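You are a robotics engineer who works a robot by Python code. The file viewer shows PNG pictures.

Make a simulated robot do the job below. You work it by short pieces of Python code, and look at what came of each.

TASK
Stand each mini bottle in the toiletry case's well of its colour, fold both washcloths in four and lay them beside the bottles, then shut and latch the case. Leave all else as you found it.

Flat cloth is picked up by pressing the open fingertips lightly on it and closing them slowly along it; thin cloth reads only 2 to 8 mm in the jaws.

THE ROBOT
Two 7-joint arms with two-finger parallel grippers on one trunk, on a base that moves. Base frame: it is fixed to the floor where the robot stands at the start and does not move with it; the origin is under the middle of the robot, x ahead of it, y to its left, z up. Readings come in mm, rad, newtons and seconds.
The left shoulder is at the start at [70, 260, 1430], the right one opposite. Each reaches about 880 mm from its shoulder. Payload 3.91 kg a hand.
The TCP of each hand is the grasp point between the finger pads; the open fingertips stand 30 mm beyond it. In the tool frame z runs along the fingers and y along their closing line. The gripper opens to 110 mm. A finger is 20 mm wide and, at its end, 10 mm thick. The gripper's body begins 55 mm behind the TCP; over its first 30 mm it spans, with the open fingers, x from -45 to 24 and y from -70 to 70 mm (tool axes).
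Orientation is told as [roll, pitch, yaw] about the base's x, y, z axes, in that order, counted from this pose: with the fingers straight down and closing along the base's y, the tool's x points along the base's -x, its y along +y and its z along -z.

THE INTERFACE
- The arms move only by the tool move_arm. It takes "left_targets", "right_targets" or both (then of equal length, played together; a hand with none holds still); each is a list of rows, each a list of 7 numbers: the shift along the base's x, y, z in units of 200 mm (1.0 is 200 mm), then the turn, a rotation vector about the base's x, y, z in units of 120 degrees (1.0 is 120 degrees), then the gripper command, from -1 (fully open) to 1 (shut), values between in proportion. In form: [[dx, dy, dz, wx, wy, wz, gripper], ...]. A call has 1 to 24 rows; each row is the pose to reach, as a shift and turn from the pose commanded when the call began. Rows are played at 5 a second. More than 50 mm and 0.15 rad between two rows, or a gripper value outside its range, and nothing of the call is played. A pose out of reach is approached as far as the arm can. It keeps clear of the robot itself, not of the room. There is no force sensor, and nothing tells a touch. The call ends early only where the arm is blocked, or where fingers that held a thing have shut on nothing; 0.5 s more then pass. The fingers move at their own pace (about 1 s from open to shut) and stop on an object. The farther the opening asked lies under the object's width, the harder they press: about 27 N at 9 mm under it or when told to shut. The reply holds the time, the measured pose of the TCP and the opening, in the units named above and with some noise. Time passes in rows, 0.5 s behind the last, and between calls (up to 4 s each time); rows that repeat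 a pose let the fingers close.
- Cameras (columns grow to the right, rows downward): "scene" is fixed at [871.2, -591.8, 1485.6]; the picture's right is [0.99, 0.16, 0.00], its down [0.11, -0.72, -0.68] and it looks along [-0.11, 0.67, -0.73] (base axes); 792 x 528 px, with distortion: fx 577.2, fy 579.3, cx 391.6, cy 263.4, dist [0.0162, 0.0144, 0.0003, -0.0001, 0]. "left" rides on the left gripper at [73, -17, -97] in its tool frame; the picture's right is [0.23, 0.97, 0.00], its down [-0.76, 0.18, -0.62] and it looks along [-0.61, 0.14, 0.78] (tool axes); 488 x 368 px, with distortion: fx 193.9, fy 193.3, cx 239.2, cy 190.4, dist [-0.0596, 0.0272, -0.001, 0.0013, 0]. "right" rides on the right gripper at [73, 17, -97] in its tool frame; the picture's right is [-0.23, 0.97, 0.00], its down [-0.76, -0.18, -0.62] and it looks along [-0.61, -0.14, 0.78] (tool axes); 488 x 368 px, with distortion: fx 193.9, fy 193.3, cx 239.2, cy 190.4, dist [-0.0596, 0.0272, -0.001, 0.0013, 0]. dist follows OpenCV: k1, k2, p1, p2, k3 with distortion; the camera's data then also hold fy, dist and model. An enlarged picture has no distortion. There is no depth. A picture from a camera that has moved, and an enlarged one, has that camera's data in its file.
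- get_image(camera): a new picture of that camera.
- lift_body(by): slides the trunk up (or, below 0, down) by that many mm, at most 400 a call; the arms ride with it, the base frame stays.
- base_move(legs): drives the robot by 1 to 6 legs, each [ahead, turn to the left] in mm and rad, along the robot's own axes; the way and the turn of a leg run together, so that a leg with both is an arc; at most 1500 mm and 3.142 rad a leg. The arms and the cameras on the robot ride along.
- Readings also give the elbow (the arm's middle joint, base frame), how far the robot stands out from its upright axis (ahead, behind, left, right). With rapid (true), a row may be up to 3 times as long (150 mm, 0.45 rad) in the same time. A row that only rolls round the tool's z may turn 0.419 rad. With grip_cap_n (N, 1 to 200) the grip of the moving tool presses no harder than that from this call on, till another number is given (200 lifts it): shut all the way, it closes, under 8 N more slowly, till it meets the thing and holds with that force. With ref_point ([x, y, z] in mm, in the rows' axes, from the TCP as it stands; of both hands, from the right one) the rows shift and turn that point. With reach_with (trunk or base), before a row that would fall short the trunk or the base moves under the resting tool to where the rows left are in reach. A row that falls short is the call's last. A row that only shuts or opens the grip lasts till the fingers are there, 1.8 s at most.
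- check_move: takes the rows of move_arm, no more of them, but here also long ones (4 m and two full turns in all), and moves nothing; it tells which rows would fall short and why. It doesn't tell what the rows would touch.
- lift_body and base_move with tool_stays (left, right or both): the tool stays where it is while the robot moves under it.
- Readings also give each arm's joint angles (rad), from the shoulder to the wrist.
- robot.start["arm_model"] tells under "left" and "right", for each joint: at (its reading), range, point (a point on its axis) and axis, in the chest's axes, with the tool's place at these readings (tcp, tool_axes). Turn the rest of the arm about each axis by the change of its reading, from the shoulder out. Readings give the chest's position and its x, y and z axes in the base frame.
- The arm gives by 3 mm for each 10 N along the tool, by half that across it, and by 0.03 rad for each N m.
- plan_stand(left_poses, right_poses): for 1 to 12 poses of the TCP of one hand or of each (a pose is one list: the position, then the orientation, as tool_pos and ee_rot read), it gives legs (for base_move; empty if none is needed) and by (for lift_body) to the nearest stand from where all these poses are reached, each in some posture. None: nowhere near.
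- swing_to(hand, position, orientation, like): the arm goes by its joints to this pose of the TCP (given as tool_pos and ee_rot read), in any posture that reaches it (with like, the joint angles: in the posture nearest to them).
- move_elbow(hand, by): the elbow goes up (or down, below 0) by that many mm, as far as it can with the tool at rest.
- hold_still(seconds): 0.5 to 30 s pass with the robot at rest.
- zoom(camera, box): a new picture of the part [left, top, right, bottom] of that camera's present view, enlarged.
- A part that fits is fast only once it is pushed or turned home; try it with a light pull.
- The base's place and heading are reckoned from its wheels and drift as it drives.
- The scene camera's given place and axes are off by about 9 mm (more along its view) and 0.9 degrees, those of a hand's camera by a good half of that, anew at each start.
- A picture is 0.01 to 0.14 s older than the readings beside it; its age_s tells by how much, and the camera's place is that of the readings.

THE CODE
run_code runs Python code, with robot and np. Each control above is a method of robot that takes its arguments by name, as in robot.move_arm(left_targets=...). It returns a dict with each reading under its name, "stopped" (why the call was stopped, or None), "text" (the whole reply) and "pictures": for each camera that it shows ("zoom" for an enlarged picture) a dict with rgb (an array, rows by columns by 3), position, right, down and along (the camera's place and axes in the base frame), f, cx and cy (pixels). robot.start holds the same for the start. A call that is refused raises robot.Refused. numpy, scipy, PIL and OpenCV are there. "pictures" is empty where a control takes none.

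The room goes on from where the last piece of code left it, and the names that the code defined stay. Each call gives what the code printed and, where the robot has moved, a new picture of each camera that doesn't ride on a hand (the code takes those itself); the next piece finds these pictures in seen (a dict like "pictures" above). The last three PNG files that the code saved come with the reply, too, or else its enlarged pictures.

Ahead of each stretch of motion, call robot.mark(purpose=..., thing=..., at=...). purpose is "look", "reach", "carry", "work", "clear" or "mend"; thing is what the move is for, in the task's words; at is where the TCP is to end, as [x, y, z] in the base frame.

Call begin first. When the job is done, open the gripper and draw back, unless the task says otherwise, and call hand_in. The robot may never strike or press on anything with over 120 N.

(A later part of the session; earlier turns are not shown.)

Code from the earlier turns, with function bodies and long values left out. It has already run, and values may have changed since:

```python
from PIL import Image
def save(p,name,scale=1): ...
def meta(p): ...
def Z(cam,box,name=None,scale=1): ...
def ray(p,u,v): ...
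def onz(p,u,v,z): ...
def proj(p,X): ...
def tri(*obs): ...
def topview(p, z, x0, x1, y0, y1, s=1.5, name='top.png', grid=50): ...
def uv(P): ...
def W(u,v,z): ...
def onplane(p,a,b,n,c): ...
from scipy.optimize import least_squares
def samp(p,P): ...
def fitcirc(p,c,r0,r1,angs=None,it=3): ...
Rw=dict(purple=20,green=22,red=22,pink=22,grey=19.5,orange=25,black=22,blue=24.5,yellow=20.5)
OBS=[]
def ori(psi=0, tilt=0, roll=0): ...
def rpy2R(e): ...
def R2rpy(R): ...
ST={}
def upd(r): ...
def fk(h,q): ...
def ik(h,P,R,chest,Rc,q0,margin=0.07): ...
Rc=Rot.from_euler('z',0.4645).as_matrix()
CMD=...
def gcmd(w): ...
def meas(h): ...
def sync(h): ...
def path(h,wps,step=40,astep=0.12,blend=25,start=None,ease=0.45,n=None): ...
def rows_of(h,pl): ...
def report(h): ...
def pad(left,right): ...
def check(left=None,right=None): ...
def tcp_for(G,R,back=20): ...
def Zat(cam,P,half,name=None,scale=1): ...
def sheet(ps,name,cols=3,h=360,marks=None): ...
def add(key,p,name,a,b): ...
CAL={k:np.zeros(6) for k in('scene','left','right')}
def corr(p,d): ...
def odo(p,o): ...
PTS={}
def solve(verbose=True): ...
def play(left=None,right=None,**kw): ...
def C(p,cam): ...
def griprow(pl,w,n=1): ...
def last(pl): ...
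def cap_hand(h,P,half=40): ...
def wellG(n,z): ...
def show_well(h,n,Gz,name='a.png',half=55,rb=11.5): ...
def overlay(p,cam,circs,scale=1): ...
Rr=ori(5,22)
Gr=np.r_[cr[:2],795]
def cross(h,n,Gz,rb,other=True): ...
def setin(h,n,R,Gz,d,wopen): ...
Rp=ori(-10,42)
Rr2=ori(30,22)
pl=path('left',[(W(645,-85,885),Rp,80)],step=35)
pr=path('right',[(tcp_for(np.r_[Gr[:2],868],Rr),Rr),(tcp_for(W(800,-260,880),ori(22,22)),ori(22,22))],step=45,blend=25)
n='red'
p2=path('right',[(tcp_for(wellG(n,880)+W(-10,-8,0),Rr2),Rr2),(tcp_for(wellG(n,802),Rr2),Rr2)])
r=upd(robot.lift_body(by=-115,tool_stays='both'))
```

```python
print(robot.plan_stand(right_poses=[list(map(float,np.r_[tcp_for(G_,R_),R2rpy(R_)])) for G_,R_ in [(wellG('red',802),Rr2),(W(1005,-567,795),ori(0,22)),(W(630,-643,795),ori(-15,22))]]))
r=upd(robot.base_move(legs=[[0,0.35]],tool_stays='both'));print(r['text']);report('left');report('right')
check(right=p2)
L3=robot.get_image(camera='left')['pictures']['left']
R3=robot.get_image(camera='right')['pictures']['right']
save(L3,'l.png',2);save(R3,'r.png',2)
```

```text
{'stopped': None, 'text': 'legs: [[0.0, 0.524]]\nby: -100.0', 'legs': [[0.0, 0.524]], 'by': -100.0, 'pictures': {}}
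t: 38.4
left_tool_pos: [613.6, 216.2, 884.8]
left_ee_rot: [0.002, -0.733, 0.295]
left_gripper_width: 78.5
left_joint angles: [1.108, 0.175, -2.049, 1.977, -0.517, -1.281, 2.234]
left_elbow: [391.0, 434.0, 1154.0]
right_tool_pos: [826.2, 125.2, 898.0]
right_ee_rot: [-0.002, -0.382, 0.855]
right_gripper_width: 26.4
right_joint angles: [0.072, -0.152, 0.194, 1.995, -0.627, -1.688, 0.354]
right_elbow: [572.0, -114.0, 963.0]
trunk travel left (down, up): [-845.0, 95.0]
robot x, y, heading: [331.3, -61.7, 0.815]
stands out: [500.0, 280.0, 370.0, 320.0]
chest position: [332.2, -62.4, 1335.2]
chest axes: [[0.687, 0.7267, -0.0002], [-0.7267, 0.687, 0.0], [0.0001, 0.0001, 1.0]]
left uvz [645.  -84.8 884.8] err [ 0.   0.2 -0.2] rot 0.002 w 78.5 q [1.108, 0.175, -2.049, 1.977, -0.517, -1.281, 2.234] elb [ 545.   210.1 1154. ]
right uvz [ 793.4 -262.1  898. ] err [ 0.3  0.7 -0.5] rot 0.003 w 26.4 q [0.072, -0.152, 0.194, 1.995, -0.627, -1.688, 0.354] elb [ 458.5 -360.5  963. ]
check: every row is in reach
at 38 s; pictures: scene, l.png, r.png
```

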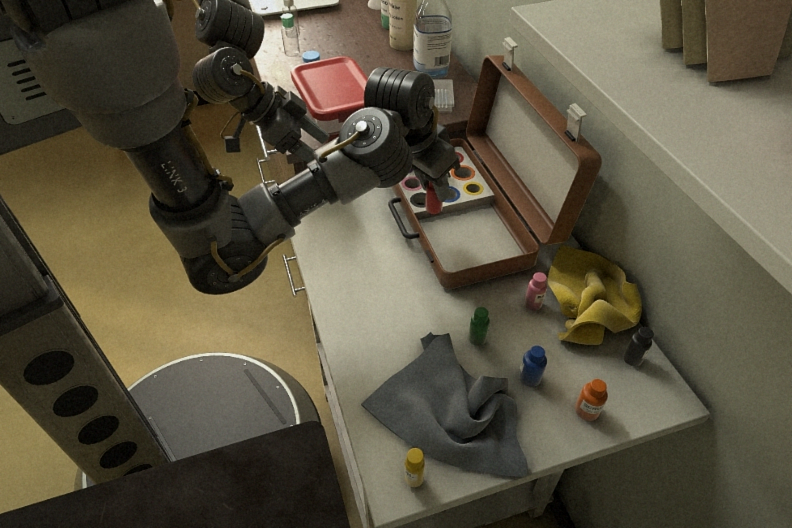

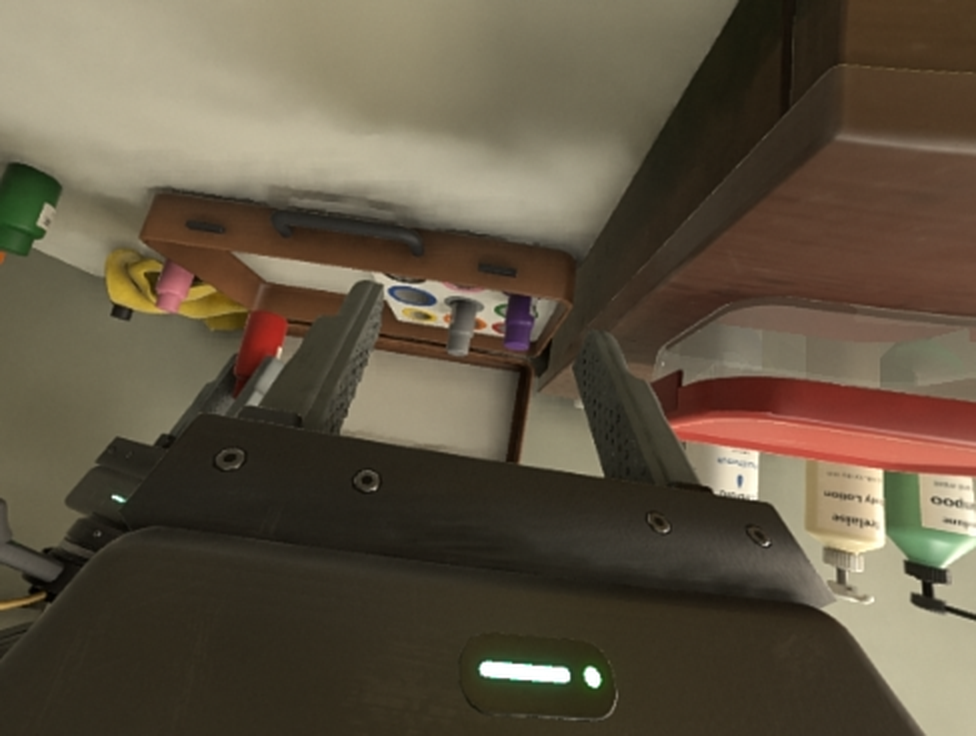

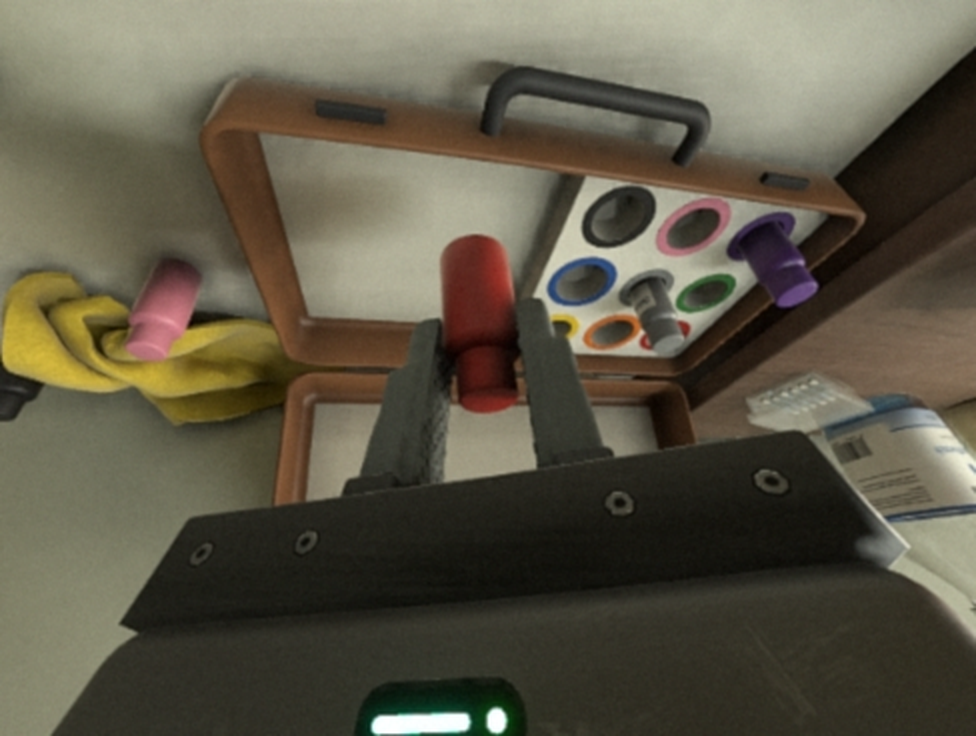

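```python
OBS[:]=[((k+'1' if k in('left','right') else k),p,n_,a,b) for k,p,n_,a,b in OBS]
ODO={}
def solve(verbose=True):
    names=sorted({o[2] for o in OBS if sum(x[2]==o[2] for x in OBS)>1})
    poses=sorted({(o[0],tuple(np.round(o[1]['position'],1))) for o in OBS if o[0]!='scene'})
    eps=sorted({o[0][-1] for o in OBS if o[0][-1].isdigit()});j0=18+3*len(eps)
    X0=[PTS[n] if n in PTS else tri(*[(o[1],o[3],o[4]) for o in OBS if o[2]==n])[0] for n in names]
    x0=np.r_[CAL['scene'],CAL['left'],CAL['right'],np.ravel([ODO.get(e,np.zeros(3)) for e in eps]),np.zeros(6*len(poses)),np.ravel(X0)]
    sig=np.r_[[10]*3,[0.014]*3,([3]*3+[0.006]*3)*2,[6,6,0.01]*len(eps),([0.45]*3+[0.0018]*3)*len(poses)];ns=len(sig)
    use=[o for o in OBS if o[2] in names]
    from scipy.sparse import lil_matrix
    idx=[(({'s':0,'l':6,'r':12}[k[0]]),(None if k=='scene' else j0+6*poses.index((k,tuple(np.round(p['position'],1))))),(18+3*eps.index(k[-1]) if k[-1].isdigit() else None),ns+3*names.index(n)) for k,p,n,a,b in use]
    wi=[ns+3*i+2 for i,n in enumerate(names) if n[0]=='w']
    def r1(x,o,ix):
        k,p,n,a,b=o;ci,j,e_,pi=ix;d=x[ci:ci+6].copy()
        if j: d=d+x[j:j+6]
        q=corr(p,d)
        if e_: q=odo(q,x[e_:e_+3])
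        P=x[pi:pi+3];e=proj(q,P)[0]-[a,b];dist=np.linalg.norm(P-q['position'])
        return e/np.hypot((0.15 if n[0]=='w' else 0.35 if n[0]=='c' else 0.8)*p['f']/dist,0.4 if n[0]=='w' else 1.0)
    def f(x):
        return np.r_[np.ravel([r1(x,o,ix) for o,ix in zip(use,idx)]),x[:ns]/sig,(x[wi]-x[wi].mean())/0.15]
    sc=np.r_[sig,np.ones(len(x0)-ns)]
    def jac(x):
        J=np.zeros((2*len(use)+ns+len(wi),len(x)))
        for m,(o,ix) in enumerate(zip(use,idx)):
            r0=r1(x,o,ix);ci,j,e_,pi=ix
            for c in list(range(ci,ci+6))+(list(range(e_,e_+3)) if e_ else [])+list(range(pi,pi+3)):
                y=x.copy();y[c]+=sc[c]*1e-4;J[2*m:2*m+2,c]=(r1(y,o,ix)-r0)/(sc[c]*1e-4)
            if j: J[2*m:2*m+2,j:j+6]=J[2*m:2*m+2,ci:ci+6]
        m=2*len(use);J[m:m+ns,:ns]=np.diag(1/sig);J[np.ix_(range(m+ns,m+ns+len(wi)),wi)]=(np.eye(len(wi))-1/len(wi))/0.15
        return J
    s=least_squares(f,x0,jac,x_scale=sc,loss='soft_l1',f_scale=2,max_nfev=25)
    x=s.x;sd=np.sqrt(np.diag(np.linalg.pinv(s.jac.T@s.jac)))
    for k,i in(('scene',0),('left',6),('right',12)):
        CAL[k]=x[i:i+6];print(k,x[i:i+3].round(1),np.degrees(x[i+3:i+6]).round(2),'sd',sd[i:i+3].round(1))
    for i,e in enumerate(eps): ODO[e]=x[18+3*i:21+3*i]
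    print('odo',{e:v.round(4) for e,v in ODO.items()},'rms',np.sqrt(np.mean(s.fun[:2*len(use)]**2)).round(2),'max',np.abs(s.fun[:2*len(use)]).max().round(1))
    for i,n in enumerate(names):
        PTS[n]=x[ns+3*i:ns+3*i+3]
        if verbose: print(n,uv(PTS[n]),sd[ns+3*i:ns+3*i+3].round(1))
def addrings(cam,p,ms,wide=3.0):
    pc=C(p,cam)
    for m in ms:
        c_,R_,e,k=fitcirc(pc,PTS['w_'+m],Rw[m]-wide-0.5,Rw[m]+wide);good=e<0.15 and k>50 and abs(R_-Rw[m]+0.7)<0.8
        print(m,(uv(c_)-uv(PTS['w_'+m])).round(1),round(R_,2),round(e,2),k,good)
        if good: add(cam,p,'w_'+m,*proj(pc,c_)[0])
z=Z('right',[268,85,380,182]);addrings('right',z,['black','pink','blue','green','orange'],4)
zp3=Zat('right',PTS['c_pink']-[0,0,15],31);zg3=Zat('left',PTS['c_green']-[0,0,15],31)
Image.fromarray(np.hstack([overlay(zp3,'right',[(PTS['c_pink'],9,(0,255,255))],2),overlay(zg3,'left',[(PTS['c_green'],9,(0,255,255))],2)])).save('a.png')
solve()
```

```text
black [ 1.1 -3.4  0. ] 21.31 0.02 90 True
pink [ 1.4 -3.3  0. ] 21.43 0.0 90 True
blue [ 1.3 -3.6  0. ] 23.83 0.0 90 True
green [ 1.7 -3.4  0. ] 21.37 0.09 90 True
orange [ 1.6 -3.7  0. ] 23.88 0.1 90 True
scene [-4.7  4.5  0.5] [0.05 0.45 1.12] sd [4.2 2.8 4.2]
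left [-2.   0.3 -4.9] [ 0.08 -0.14 -0.37] sd [1.  1.4 1.5]
right [-0.6 -1.6  0.7] [-0.06 -0.21 -0.05] sd [1.4 1.7 1.5]
odo {'0': array([ 0.7076, -4.8575, -0.0114]), '1': array([ 2.2282e+00, -2.4408e+00, -1.7000e-03])} rms 0.26 max 0.8
c_green [ 793.  -471.3  816.4] [1.9 2.1 1.8]
c_grey [667.9 -58.8 818.5] [1.2 1.7 2.2]
c_orange [ 886.  -631.6  816.9] [2.4 2.5 2.1]
c_pink [ 906.6 -439.2  816.6] [1.8 2.  1.8]
c_purple [ 625.7 -221.5  816.9] [1.5 1.8 1.9]
c_red [ 656.6 -433.8  817.2] [1.9 2.  1.7]
t_cloth [ 592.1 -520.4  752. ] [2.3 2.3 2.2]
t_corner [572.  -20.5 749. ] [1.6 2.  2.7]
w_black [ 817.1 -167.6  776.5] [1.2 1.3 1.7]
w_blue [ 869.  -168.5  776.5] [1.2 1.3 1.7]
w_green [870.6 -68.5 776.6] [1.2 1.2 1.7]
w_grey [ 869.8 -118.5  776.5] [1.2 1.2 1.7]
w_orange [ 921.8 -119.4  776.5] [1.3 1.2 1.7]
w_pink [ 817.9 -117.6  776.5] [1.1 1.2 1.7]
w_purple [818.6 -67.6 776.5] [1.1 1.2 1.7]
w_red [922.5 -69.3 776.5] [1.2 1.2 1.8]
w_yellow [ 920.9 -169.4  776.5] [1.3 1.3 1.7]
at 38 s; pictures: a.png
```

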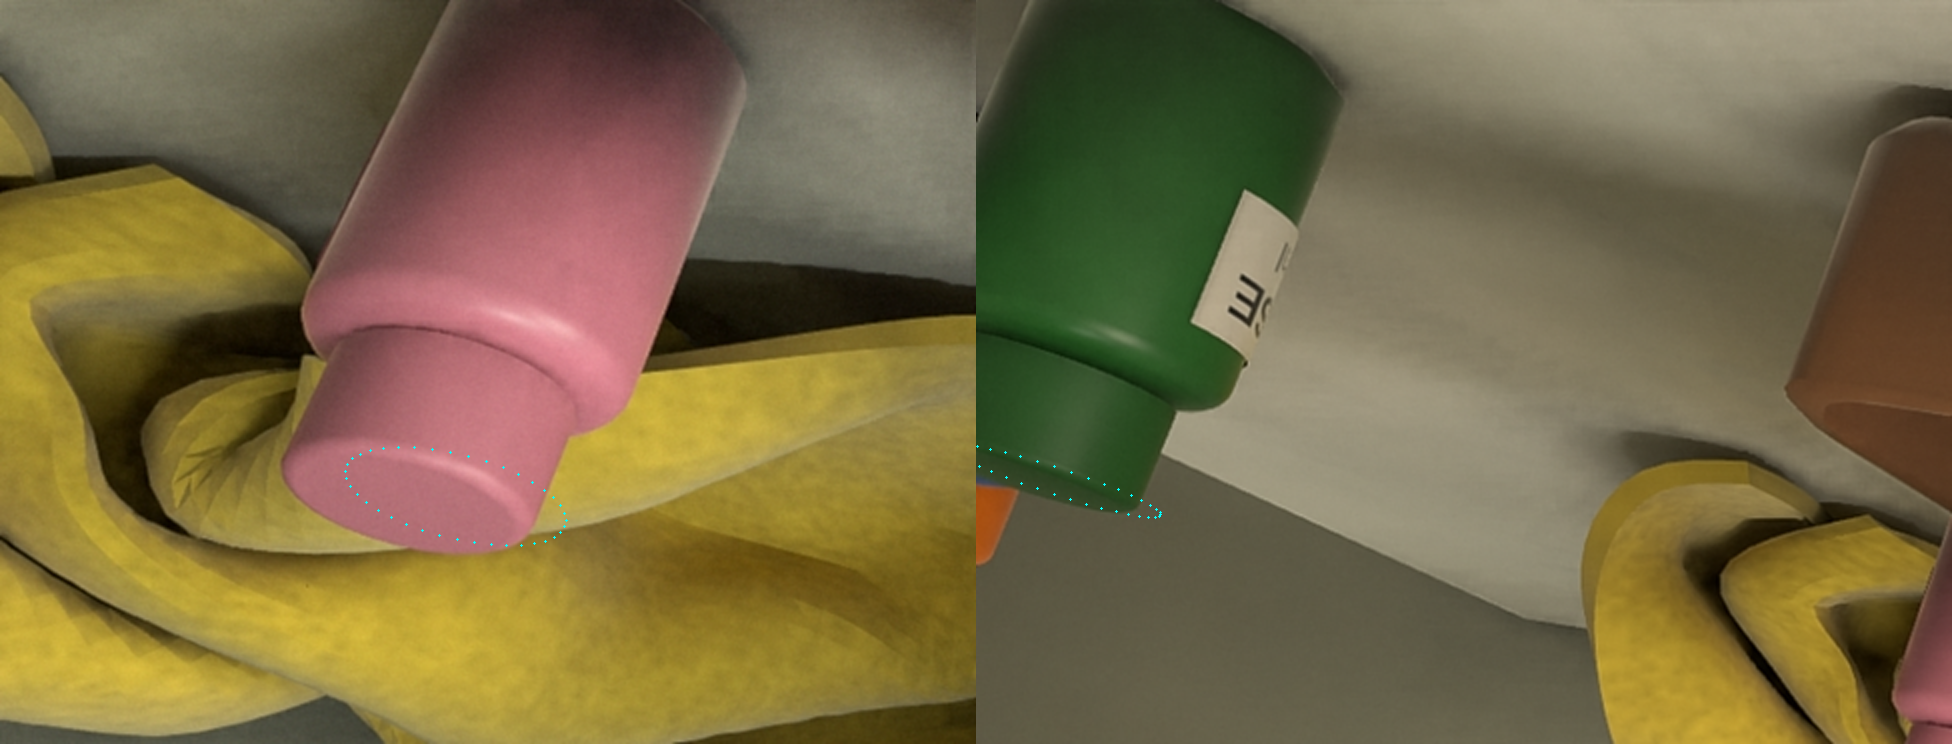

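```python
add('right',zp3,'c_pink',410/2,501/2);solve(False)
h='right';n='red';R=ori(30,22)
p2=path(h,[(tcp_for(wellG(n,882)+W(-4,-3,0),R),R),(tcp_for(wellG(n,828),R),R)],step=42,blend=18)
r=check(right=p2)
if 'every row' in r['text']:
    play(right=p2)
def cross(h,n,Gz,rb):
    P,R_=meas(h);Gm=P+20*R_[:,2];w=PTS['w_'+n]
    cs=[(w,Rw[n]-0.6,(0,255,255)),(Gm-[0,0,Gz-751.5],rb,(255,0,255))]
    print('G-well',(uv(Gm)-uv(w)).round(1))
    pw=Zat(h,w+[0,0,12],45)
    a=overlay(pw,h,cs,2)
    b=overlay(Zat('scene',w+[0,0,20],44),'scene',cs,2)[150:894,500:1100]
    c=overlay(Zat('left',w+[0,0,20],31),'left',cs,2)[:,200:776]
    Image.fromarray(np.hstack([a,b,c])).save('a.png')
    return pw
pw=cross(h,n,795,13.5)
```

```text
scene [-5.3  4.8  0.7] [0.06 0.47 1.12] sd [4.1 2.7 4.2]
left [-2.   0.3 -4.9] [ 0.08 -0.15 -0.37] sd [1.  1.4 1.5]
right [-0.7 -1.8  0.6] [-0.07 -0.2  -0.03] sd [1.4 1.7 1.5]
odo {'0': array([ 0.6052, -5.0234, -0.0115]), '1': array([ 2.1198e+00, -2.5644e+00, -1.8000e-03])} rms 0.26 max 0.8
check: every row is in reach
right uvz [917.  -73.1 846. ] err [ 1.1  0.  -0.5] rot 0.003 w 26.4 q [0.607, -0.028, -0.41, 1.054, -0.382, -1.227, 0.607] elb [ 638.1 -324.8 1041. ]
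t 40.7 chest [ 268.  -205.9 1335.2]
G-well [ 1.1 -0.1 50.9]
at 41 s; pictures: scene
```

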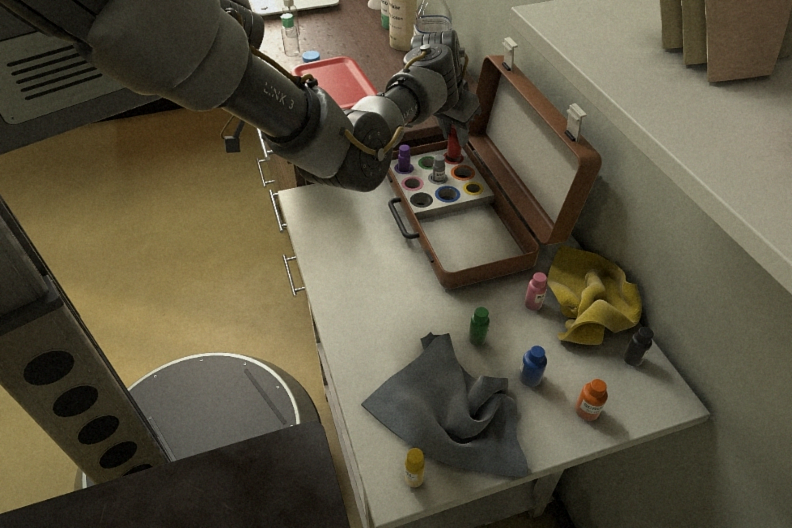

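View /workdir/runs/start0/a.png

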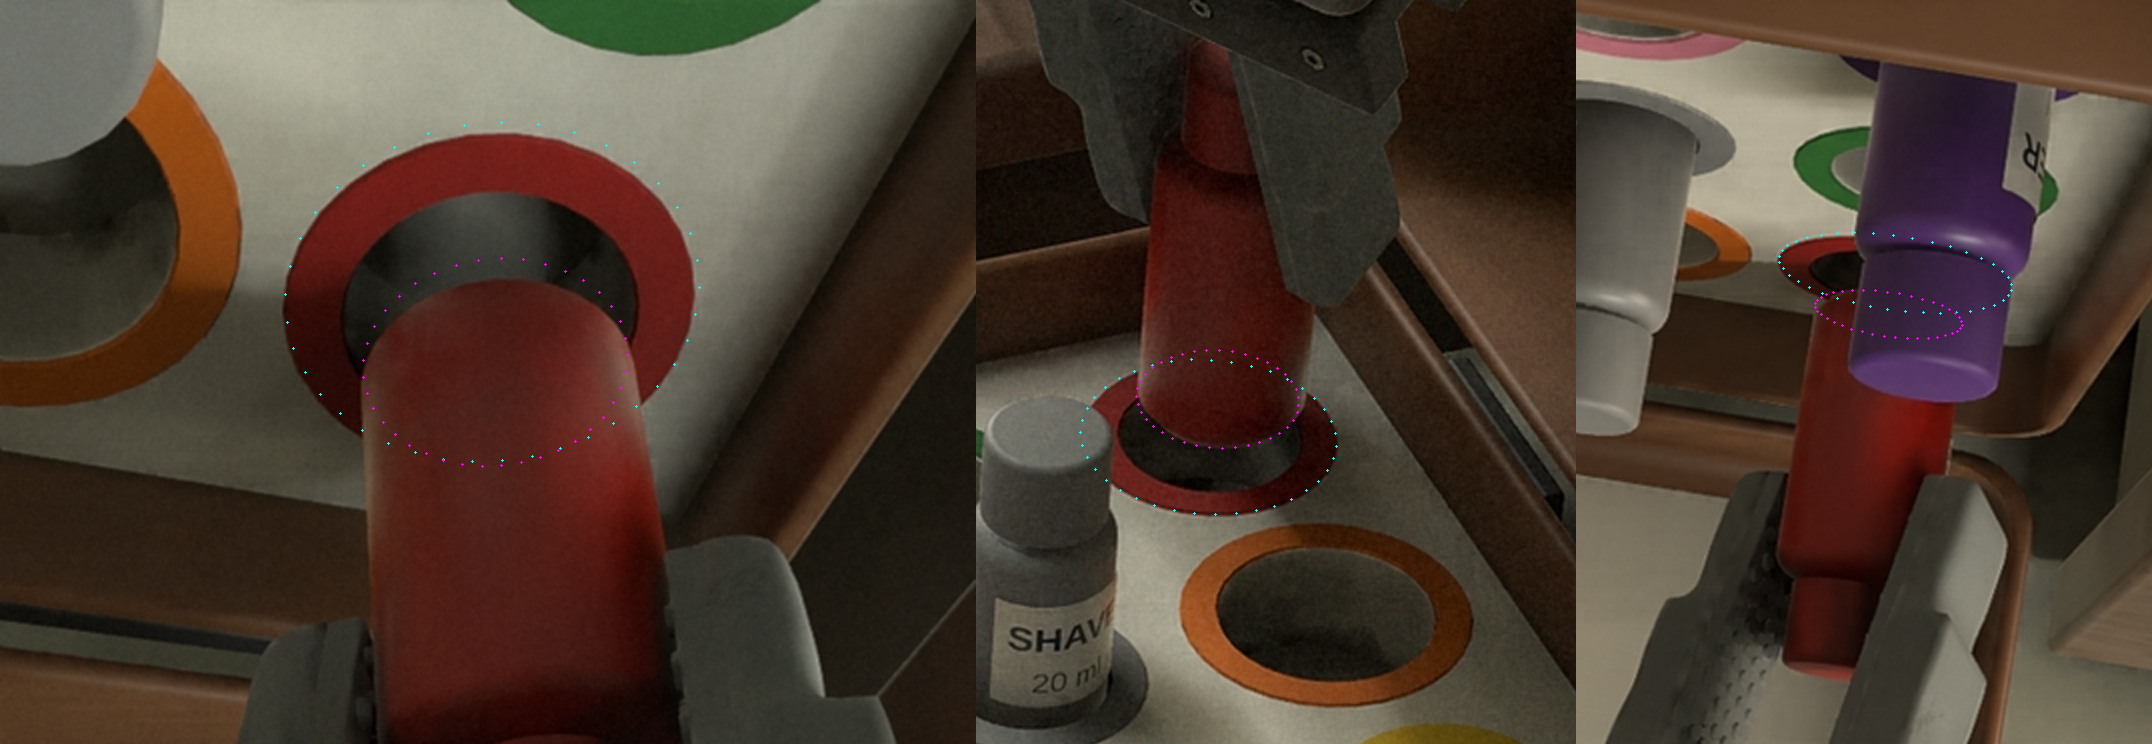

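```python
def cross(h,n,Gz,rb):
    P,R_=meas(h);Gm=P+20*R_[:,2];w=PTS['w_'+n]
    cs=[(w,Rw[n]-0.6,(0,255,255)),(Gm-[0,0,Gz-751.5],rb,(255,0,255))]
    print('G-well',(uv(Gm)-uv(w)).round(1))
    pw=Zat(h,w+[0,0,12],45)
    a=overlay(pw,h,cs,2)[:,150:830]
    b=overlay(Zat('scene',w+[0,0,20],44),'scene',cs,2)[150:894,560:1040]
    c=overlay(Zat('left',w+[0,0,20],31),'left',cs,2)[:,270:710]
    Image.fromarray(np.hstack([a,b,c])).save('a.png')
    return pw
for m in('blue','black','yellow'):
    o=[x for x in OBS if x[2]=='c_'+m][0];PTS['c_'+m]=onz(C(o[1],'scene'),o[3],o[4],817.3);print(m,uv(PTS['c_'+m]))
DIA=dict(red=27,green=27,pink=27,black=27,orange=32,blue=32,yellow=23)
def fetch(n,psi_pick,psi_place,tilt=22,Gz=795,via=None,h='right'):
    c=PTS['c_'+n];G=np.r_[c[:2],Gz];Ra=ori(psi_pick,tilt);Rb=ori(psi_place,tilt);wo=DIA[n]+22
    R0_=CMD[h]['R'];P0=CMD[h]['P'];up=P0.copy();up[2]=tcp_for([0,0,868],R0_)[2]
    pa=path(h,[(up,R0_),(tcp_for(np.r_[G[:2],868],Ra),Ra,wo)],step=47,astep=0.14,blend=20,ease=0)
    pa=path(h,[(up,R0_),(tcp_for(np.r_[G[:2],868],Ra),Ra,wo),(tcp_for(G,Ra),Ra,wo)],step=46,astep=0.14,blend=18)
    r=check(**{h:pa})
    if 'every row' not in r['text']: return False
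    robot.mark(purpose='reach',thing=n+' mini bottle',at=tcp_for(G,Ra).tolist())
    if not play(**{h:griprow(pa,DIA[n]-14)}): return False
    if abs(ST[h+'_gripper_width']-DIA[n])>2.5: print('odd width');return False
    Image.fromarray(overlay(Zat(h,c-[0,0,28],55),h,[(c,9,(0,255,255)),(np.r_[c[:2],751],DIA[n]/2,(0,255,255))],1)).save('b.png')
    pb=path(h,[(tcp_for(np.r_[G[:2],884],Ra),Ra)]+(via or [])+[(tcp_for(wellG(n,884),Rb),Rb),(tcp_for(wellG(n,Gz+33),Rb),Rb)],step=45,astep=0.14,blend=18)
    r=check(**{h:pb})
    if 'every row' not in r['text']: return False
    robot.mark(purpose='carry',thing=n+' mini bottle',at=tcp_for(wellG(n,Gz+6.5),Rb).tolist())
    if not play(**{h:pb}): return False
    global pw
    pw=cross(h,n,Gz,DIA[n]/2);return True
if setin('right','red',ori(30,22),795,W(-1.3,0,0),36):
    fetch('orange',-15,25)
```

```text
blue [ 836.3 -559.3  817.3]
black [ 994.9 -580.7  817.3]
yellow [ 624.6 -643.8  817.3]
right uvz [914.9 -73.1 820.4] err [0.3 0.  0.4] rot 0.003 w 26.4 q [0.609, -0.026, -0.454, 0.972, -0.337, -1.141, 0.597] elb [ 638.1 -324.8 1041. ]
t 41.8 chest [ 267.5 -206.  1335.3]
right uvz [914.8 -74.  820.1] err [ 0.2 -0.9  0.1] rot 0.003 w 36.4 q [0.607, -0.024, -0.454, 0.977, -0.337, -1.143, 0.597] elb [ 637.6 -325.7 1041. ]
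t 43.1 chest [ 268.  -206.  1335.2]
check: every row is in reach
right uvz [ 878.4 -631.   813.7] err [ 0.  -1.2  0.2] rot 0.002 w 31.3 q [0.152, 0.216, 0.827, 1.456, -0.494, -1.314, 0.265] elb [ 527.9 -499.9  978. ]
t 47.5 chest [ 267.9 -206.1 1335. ]
check: every row is in reach
right uvz [ 915.1 -123.3  846.6] err [ 0.3 -0.7  0.1] rot 0.006 w 31.3 q [0.529, 0.042, -0.349, 1.206, -0.459, -1.299, 0.702] elb [ 627.2 -359.6 1023. ]
t 51.2 chest [ 267.9 -205.7 1334.8]
G-well [ 0.3 -0.8 51.5]
at 51 s; pictures: scene, b.png, a.png
```

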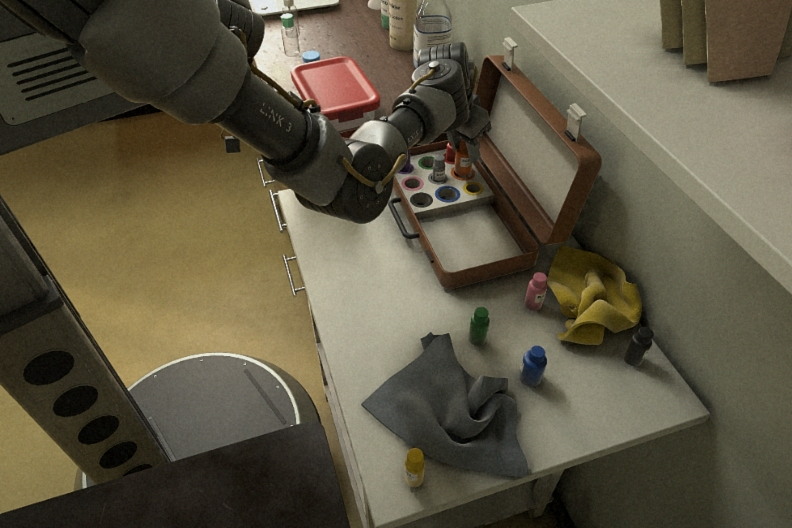

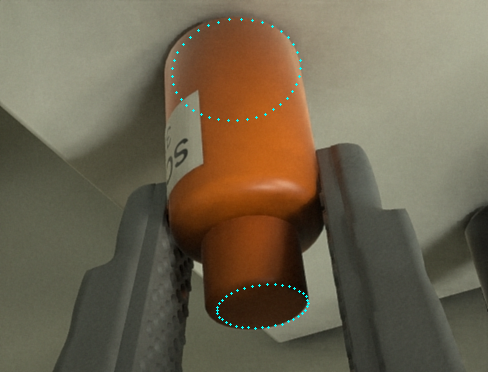

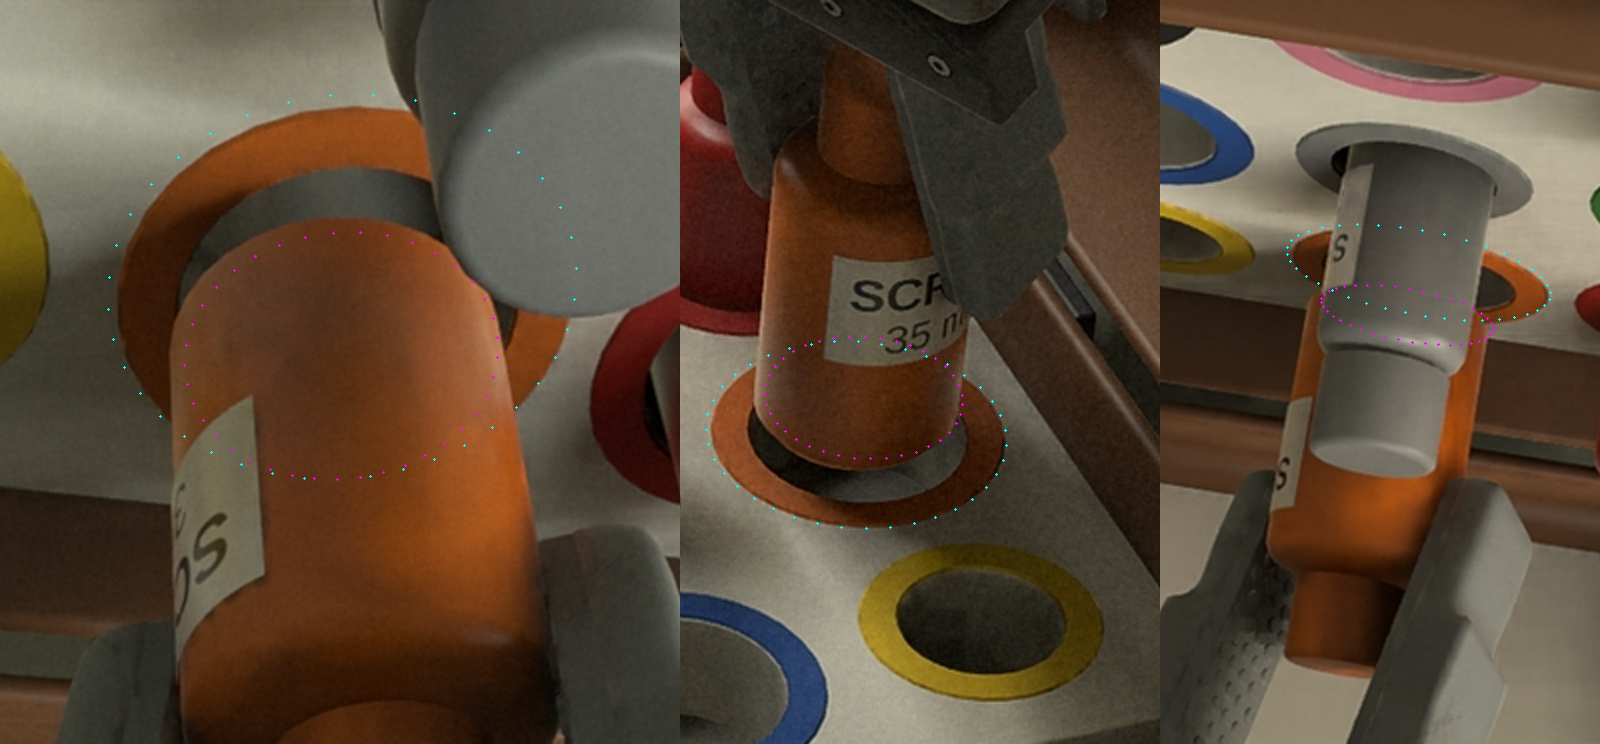

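```python
if setin('right','orange',ori(25,22),796,W(1.6,2.1,0),41):
    fetch('green',0,35)
```

```text
right uvz [ 916.9 -121.2  821.2] err [ 0.5 -0.7  0.2] rot 0.006 w 31.3 q [0.552, 0.058, -0.422, 1.108, -0.431, -1.201, 0.73] elb [ 633.8 -361.9 1027. ]
t 52.5 chest [ 267.9 -205.9 1334.9]
right uvz [ 917.1 -121.4  821.6] err [ 0.7 -0.9  0.6] rot 0.008 w 41.3 q [0.552, 0.058, -0.421, 1.108, -0.431, -1.203, 0.73] elb [ 633.8 -361.9 1027. ]
t 53.3 chest [ 268.1 -206.  1334.9]
check: every row is in reach
right uvz [ 785.2 -472.2  813.1] err [ 0.  -0.8 -0.4] rot 0.007 w 26.5 q [-0.058, -0.112, 0.635, 1.89, -0.328, -1.405, 0.028] elb [ 416.1 -404.   956. ]
t 57.1 chest [ 267.9 -206.2 1335.1]
check: every row is in reach
right uvz [864.5 -73.  846.6] err [ 0.2 -0.1  0.1] rot 0.003 w 26.4 q [0.464, -0.037, -0.394, 1.283, -0.391, -1.325, 0.527] elb [ 596.  -337.1 1010. ]
t 60.4 chest [ 268.  -205.5 1335.1]
G-well [ 0.2 -0.1 51.5]
at 60 s; pictures: scene, b.png, a.png
```

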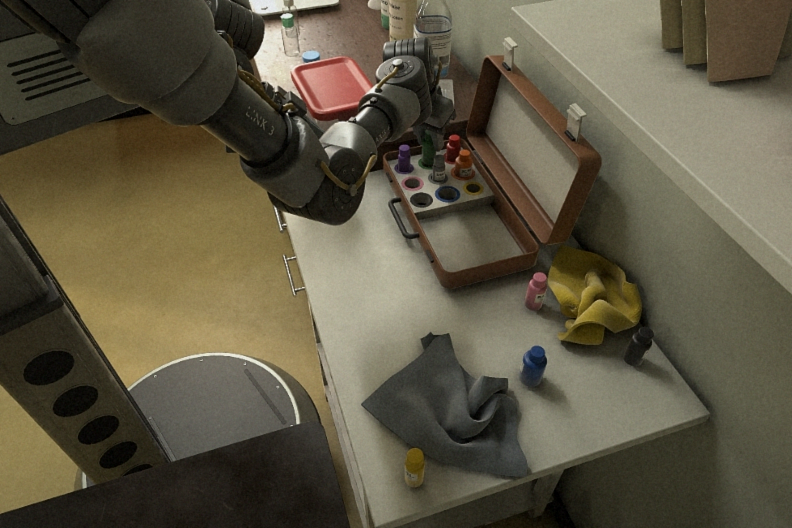

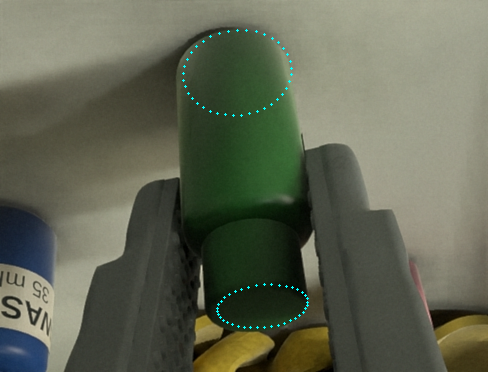

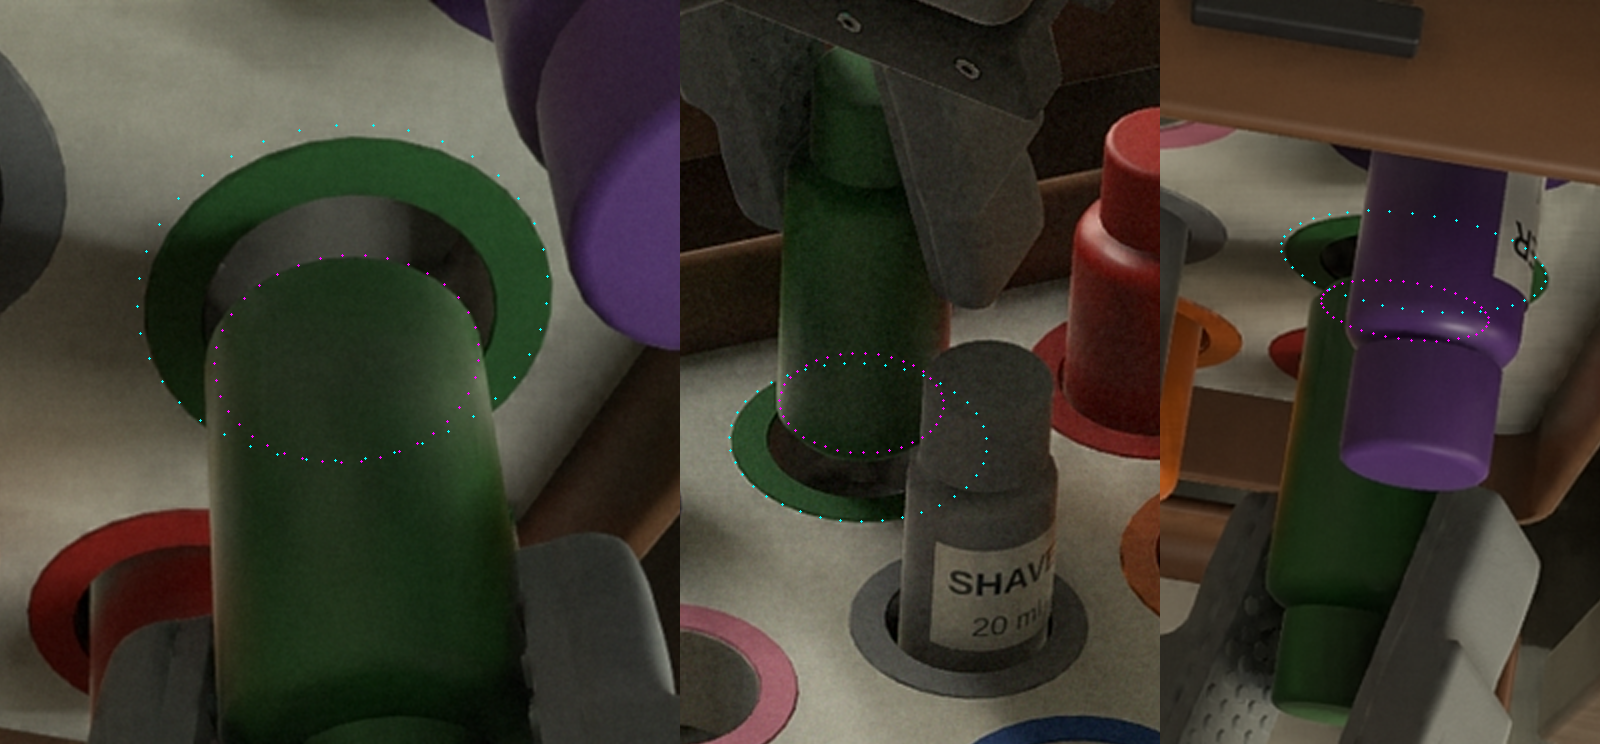

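```python
if setin('right','green',ori(35,22),795.5,W(0.8,1.3,0),36):
    fetch('yellow',-30,20,tilt=18)
```

```text
right uvz [865.6 -72.9 820.8] err [ 0.5 -1.3  0.3] rot 0.003 w 26.4 q [0.473, -0.023, -0.442, 1.199, -0.349, -1.237, 0.525] elb [ 600.  -340.3 1011.1]
t 61.8 chest [ 268.  -206.2 1335.1]
right uvz [865.8 -73.  820.6] err [ 0.7 -1.4  0.1] rot 0.003 w 36.4 q [0.473, -0.023, -0.442, 1.197, -0.349, -1.236, 0.525] elb [ 600.  -340.3 1011.1]
t 62.3 chest [ 268.  -206.  1335.1]
check: every row is in reach
right uvz [ 620.2 -641.5  814.2] err [ 1.  -0.8  0.2] rot 0.004 w 22.5 q [0.052, -0.197, 1.127, 2.011, 1.127, -1.524, -1.422] elb [ 437.  -371.9  960. ]
t 68.2 chest [ 267.9 -206.  1335.2]
check: right hand would fall short: row 3 (row 3: the arm would meet the robot's body; short by 18.0 mm and 0.017 rad; another posture of the arm reaches the last pose; with reach_with the robot looks for a place from which the rows are in reach)
at 68 s; pictures: scene, b.png
```

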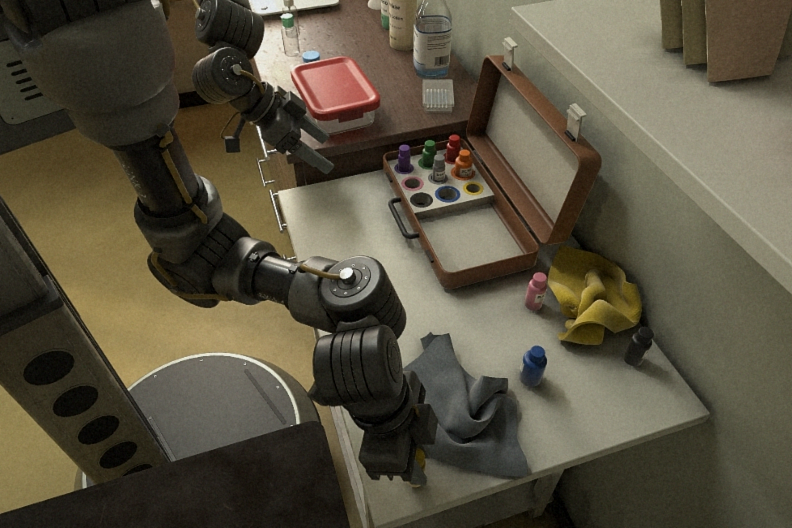

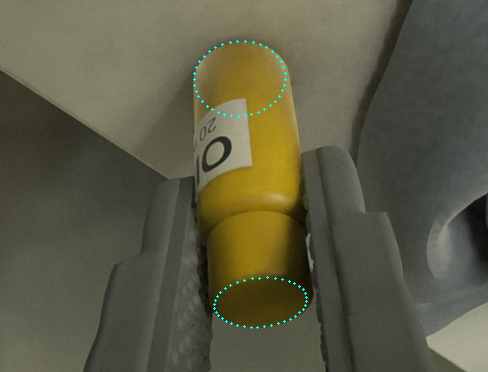

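```python
n='yellow';Ra=ori(-30,18);Rb=ori(20,18);Gz=795
for via in ([(W(630,-644,830),-30),(W(740,-620,872),-25),(W(820,-450,884),-5)],[(W(635,-648,822),-30),(W(760,-650,868),-25),(W(850,-480,886),-5)]):
    pb=path(h,[(tcp_for(g,ori(ps,18)),ori(ps,18)) for g,ps in via]+[(tcp_for(wellG(n,884),Rb),Rb),(tcp_for(wellG(n,Gz+33),Rb),Rb)],step=45,astep=0.14,blend=18)
    r=check(right=pb)
    if 'every row' in r['text']:
        robot.mark(purpose='carry',thing=n+' mini bottle',at=tcp_for(wellG(n,Gz+6.5),Rb).tolist())
        if play(right=pb): pw=cross(h,n,Gz,11.5)
        break
```

```text
check: right hand would fall short: row 4 (row 4: the arm would meet the robot's body; short by 10.0 mm and 0.017 rad; another posture of the arm reaches the last pose; with reach_with the robot looks for a place from which the rows are in reach)
check: every row is in reach
right uvz [ 915.9 -172.6  846.8] err [ 0.9 -1.  -0.2] rot 0.0 w 22.5 q [0.442, -0.087, -0.19, 1.288, 0.394, -1.417, -0.194] elb [ 586.2 -327.7 1008. ]
t 72.4 chest [ 268.  -205.8 1335. ]
G-well [ 0.9 -1.  51.3]
at 72 s; pictures: scene, a.png
```

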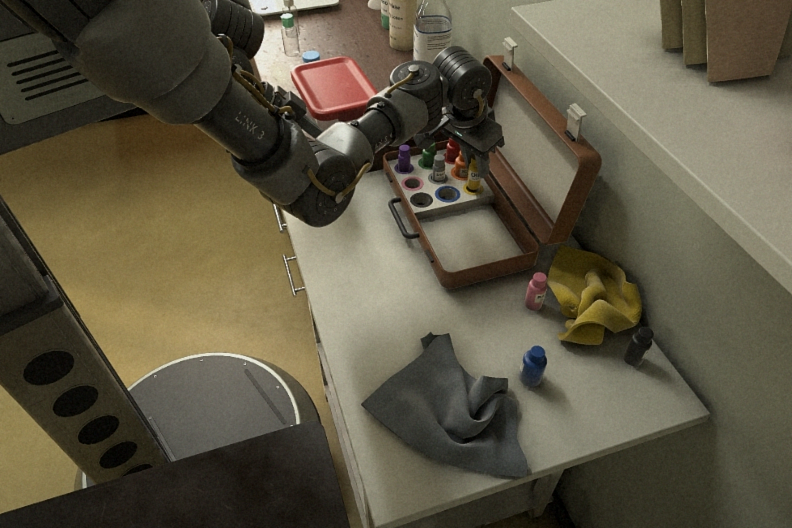

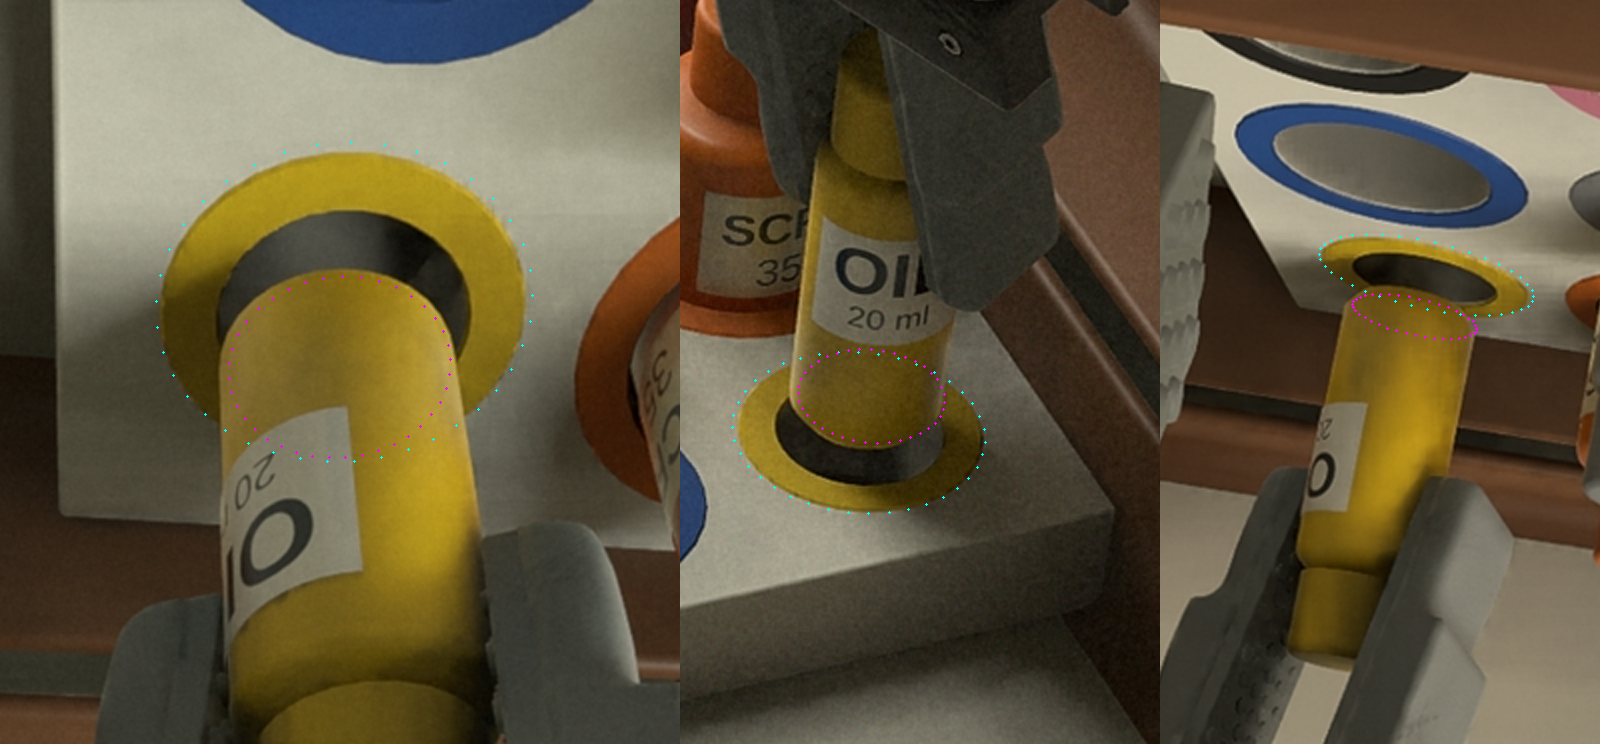

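```python
if setin('right','yellow',ori(20,18),795.5,W(0.6,1.9,0),32):
    PTS['c_blue']=PTS['c_blue']+W(-1,0,0)
    fetch('blue',-5,25,tilt=20)
```

```text
right uvz [ 917.1 -170.3  821.1] err [ 1.5 -0.6  0.1] rot 0.0 w 22.5 q [0.442, -0.108, -0.152, 1.199, 0.363, -1.326, -0.194] elb [ 583.1 -320.5 1009. ]
t 73.9 chest [ 268.  -205.9 1335. ]
right uvz [ 917.1 -170.5  820.8] err [ 1.5 -0.8 -0.2] rot 0.0 w 32.5 q [0.442, -0.108, -0.152, 1.199, 0.363, -1.326, -0.194] elb [ 583.1 -320.5 1009. ]
t 74.7 chest [ 268.  -205.9 1335. ]
check: every row is in reach
right uvz [ 829.9 -559.8  813.7] err [ 1.4 -1.1 -0.1] rot 0.004 w 31.5 q [0.195, -0.07, 0.791, 1.688, 0.482, -1.44, -0.864] elb [ 509.8 -392.1  968. ]
t 78.2 chest [ 268.1 -206.1 1335.6]
check: every row is in reach
right uvz [ 863.7 -172.2  846. ] err [ 1.1 -0.7 -0.8] rot 0.007 w 31.5 q [0.297, -0.056, -0.272, 1.506, 0.367, -1.459, -0.187] elb [ 541.8 -353.3  983. ]
t 81.5 chest [ 268.  -205.9 1335. ]
G-well [ 1.  -0.8 50.7]
at 81 s; pictures: scene, b.png, a.png
```

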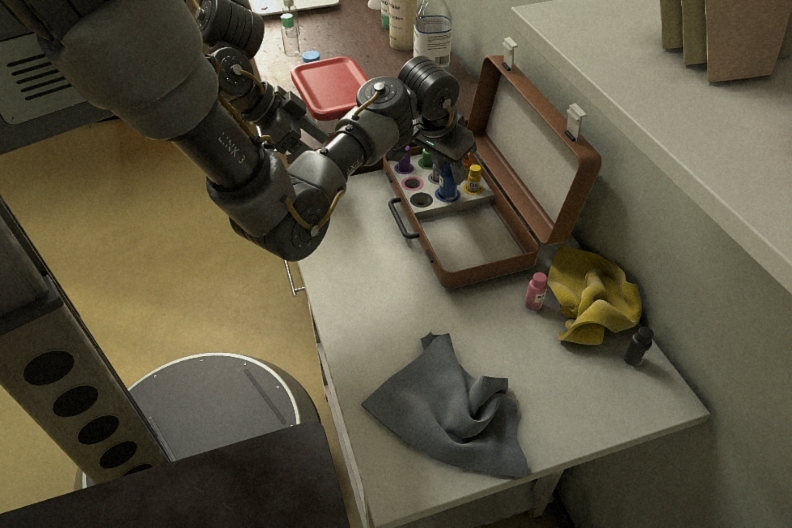

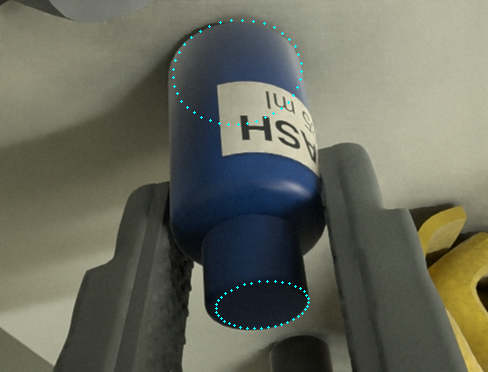

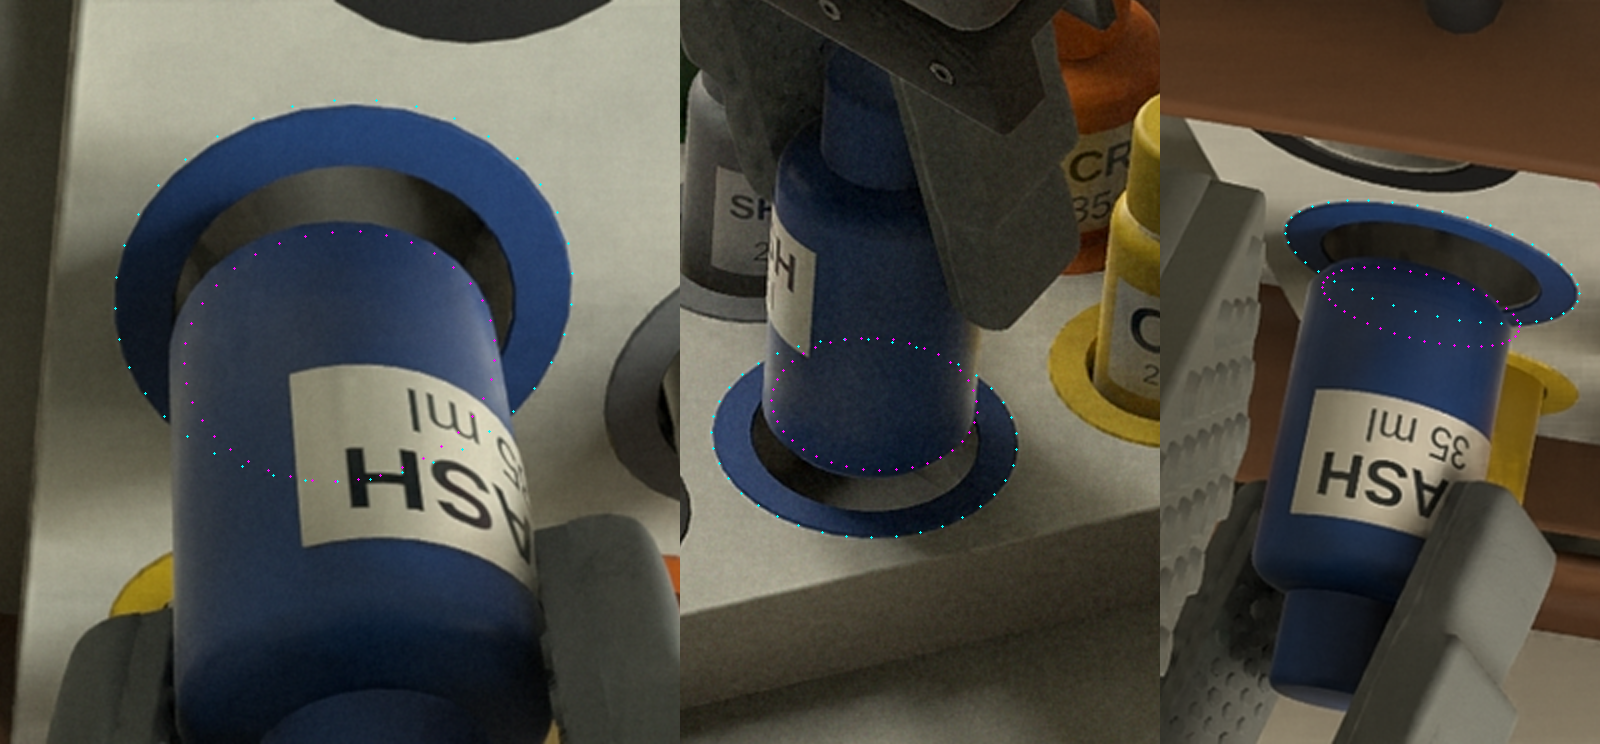

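```python
if setin('right','blue',ori(25,20),795.5,W(0,1.9,0),41):
    PTS['c_pink']=PTS['c_pink']+W(-1.5,0.5,0)
    fetch('pink',0,22,tilt=18)
```

```text
right uvz [ 863.2 -170.2  820.6] err [ 0.6 -0.6 -0.2] rot 0.005 w 31.5 q [0.284, -0.08, -0.237, 1.433, 0.342, -1.375, -0.194] elb [ 535.1 -346.6  982. ]
t 83.1 chest [ 268.  -205.9 1335. ]
right uvz [ 863.2 -170.2  820.4] err [ 0.6 -0.6 -0.4] rot 0.005 w 41.3 q [0.284, -0.08, -0.237, 1.433, 0.342, -1.374, -0.194] elb [ 535.1 -346.6  982. ]
t 83.9 chest [ 268.  -205.9 1335. ]
check: every row is in reach
right uvz [ 898.8 -439.9  814. ] err [ 0.3 -1.   0. ] rot 0.005 w 26.4 q [0.237, 0.017, 0.356, 1.518, 0.431, -1.422, -0.457] elb [ 537.4 -403.9  974. ]
t 87.0 chest [ 267.9 -206.  1335. ]
check: every row is in reach
right uvz [ 812.3 -121.   846.6] err [ 0.3 -1.  -0.4] rot 0.005 w 26.4 q [0.304, -0.026, -0.529, 1.534, 0.386, -1.532, 0.105] elb [ 543.5 -356.5  983. ]
t 89.9 chest [ 268.  -205.7 1335. ]
G-well [ 0.2 -1.  51. ]
at 90 s; pictures: scene, b.png, a.png
```

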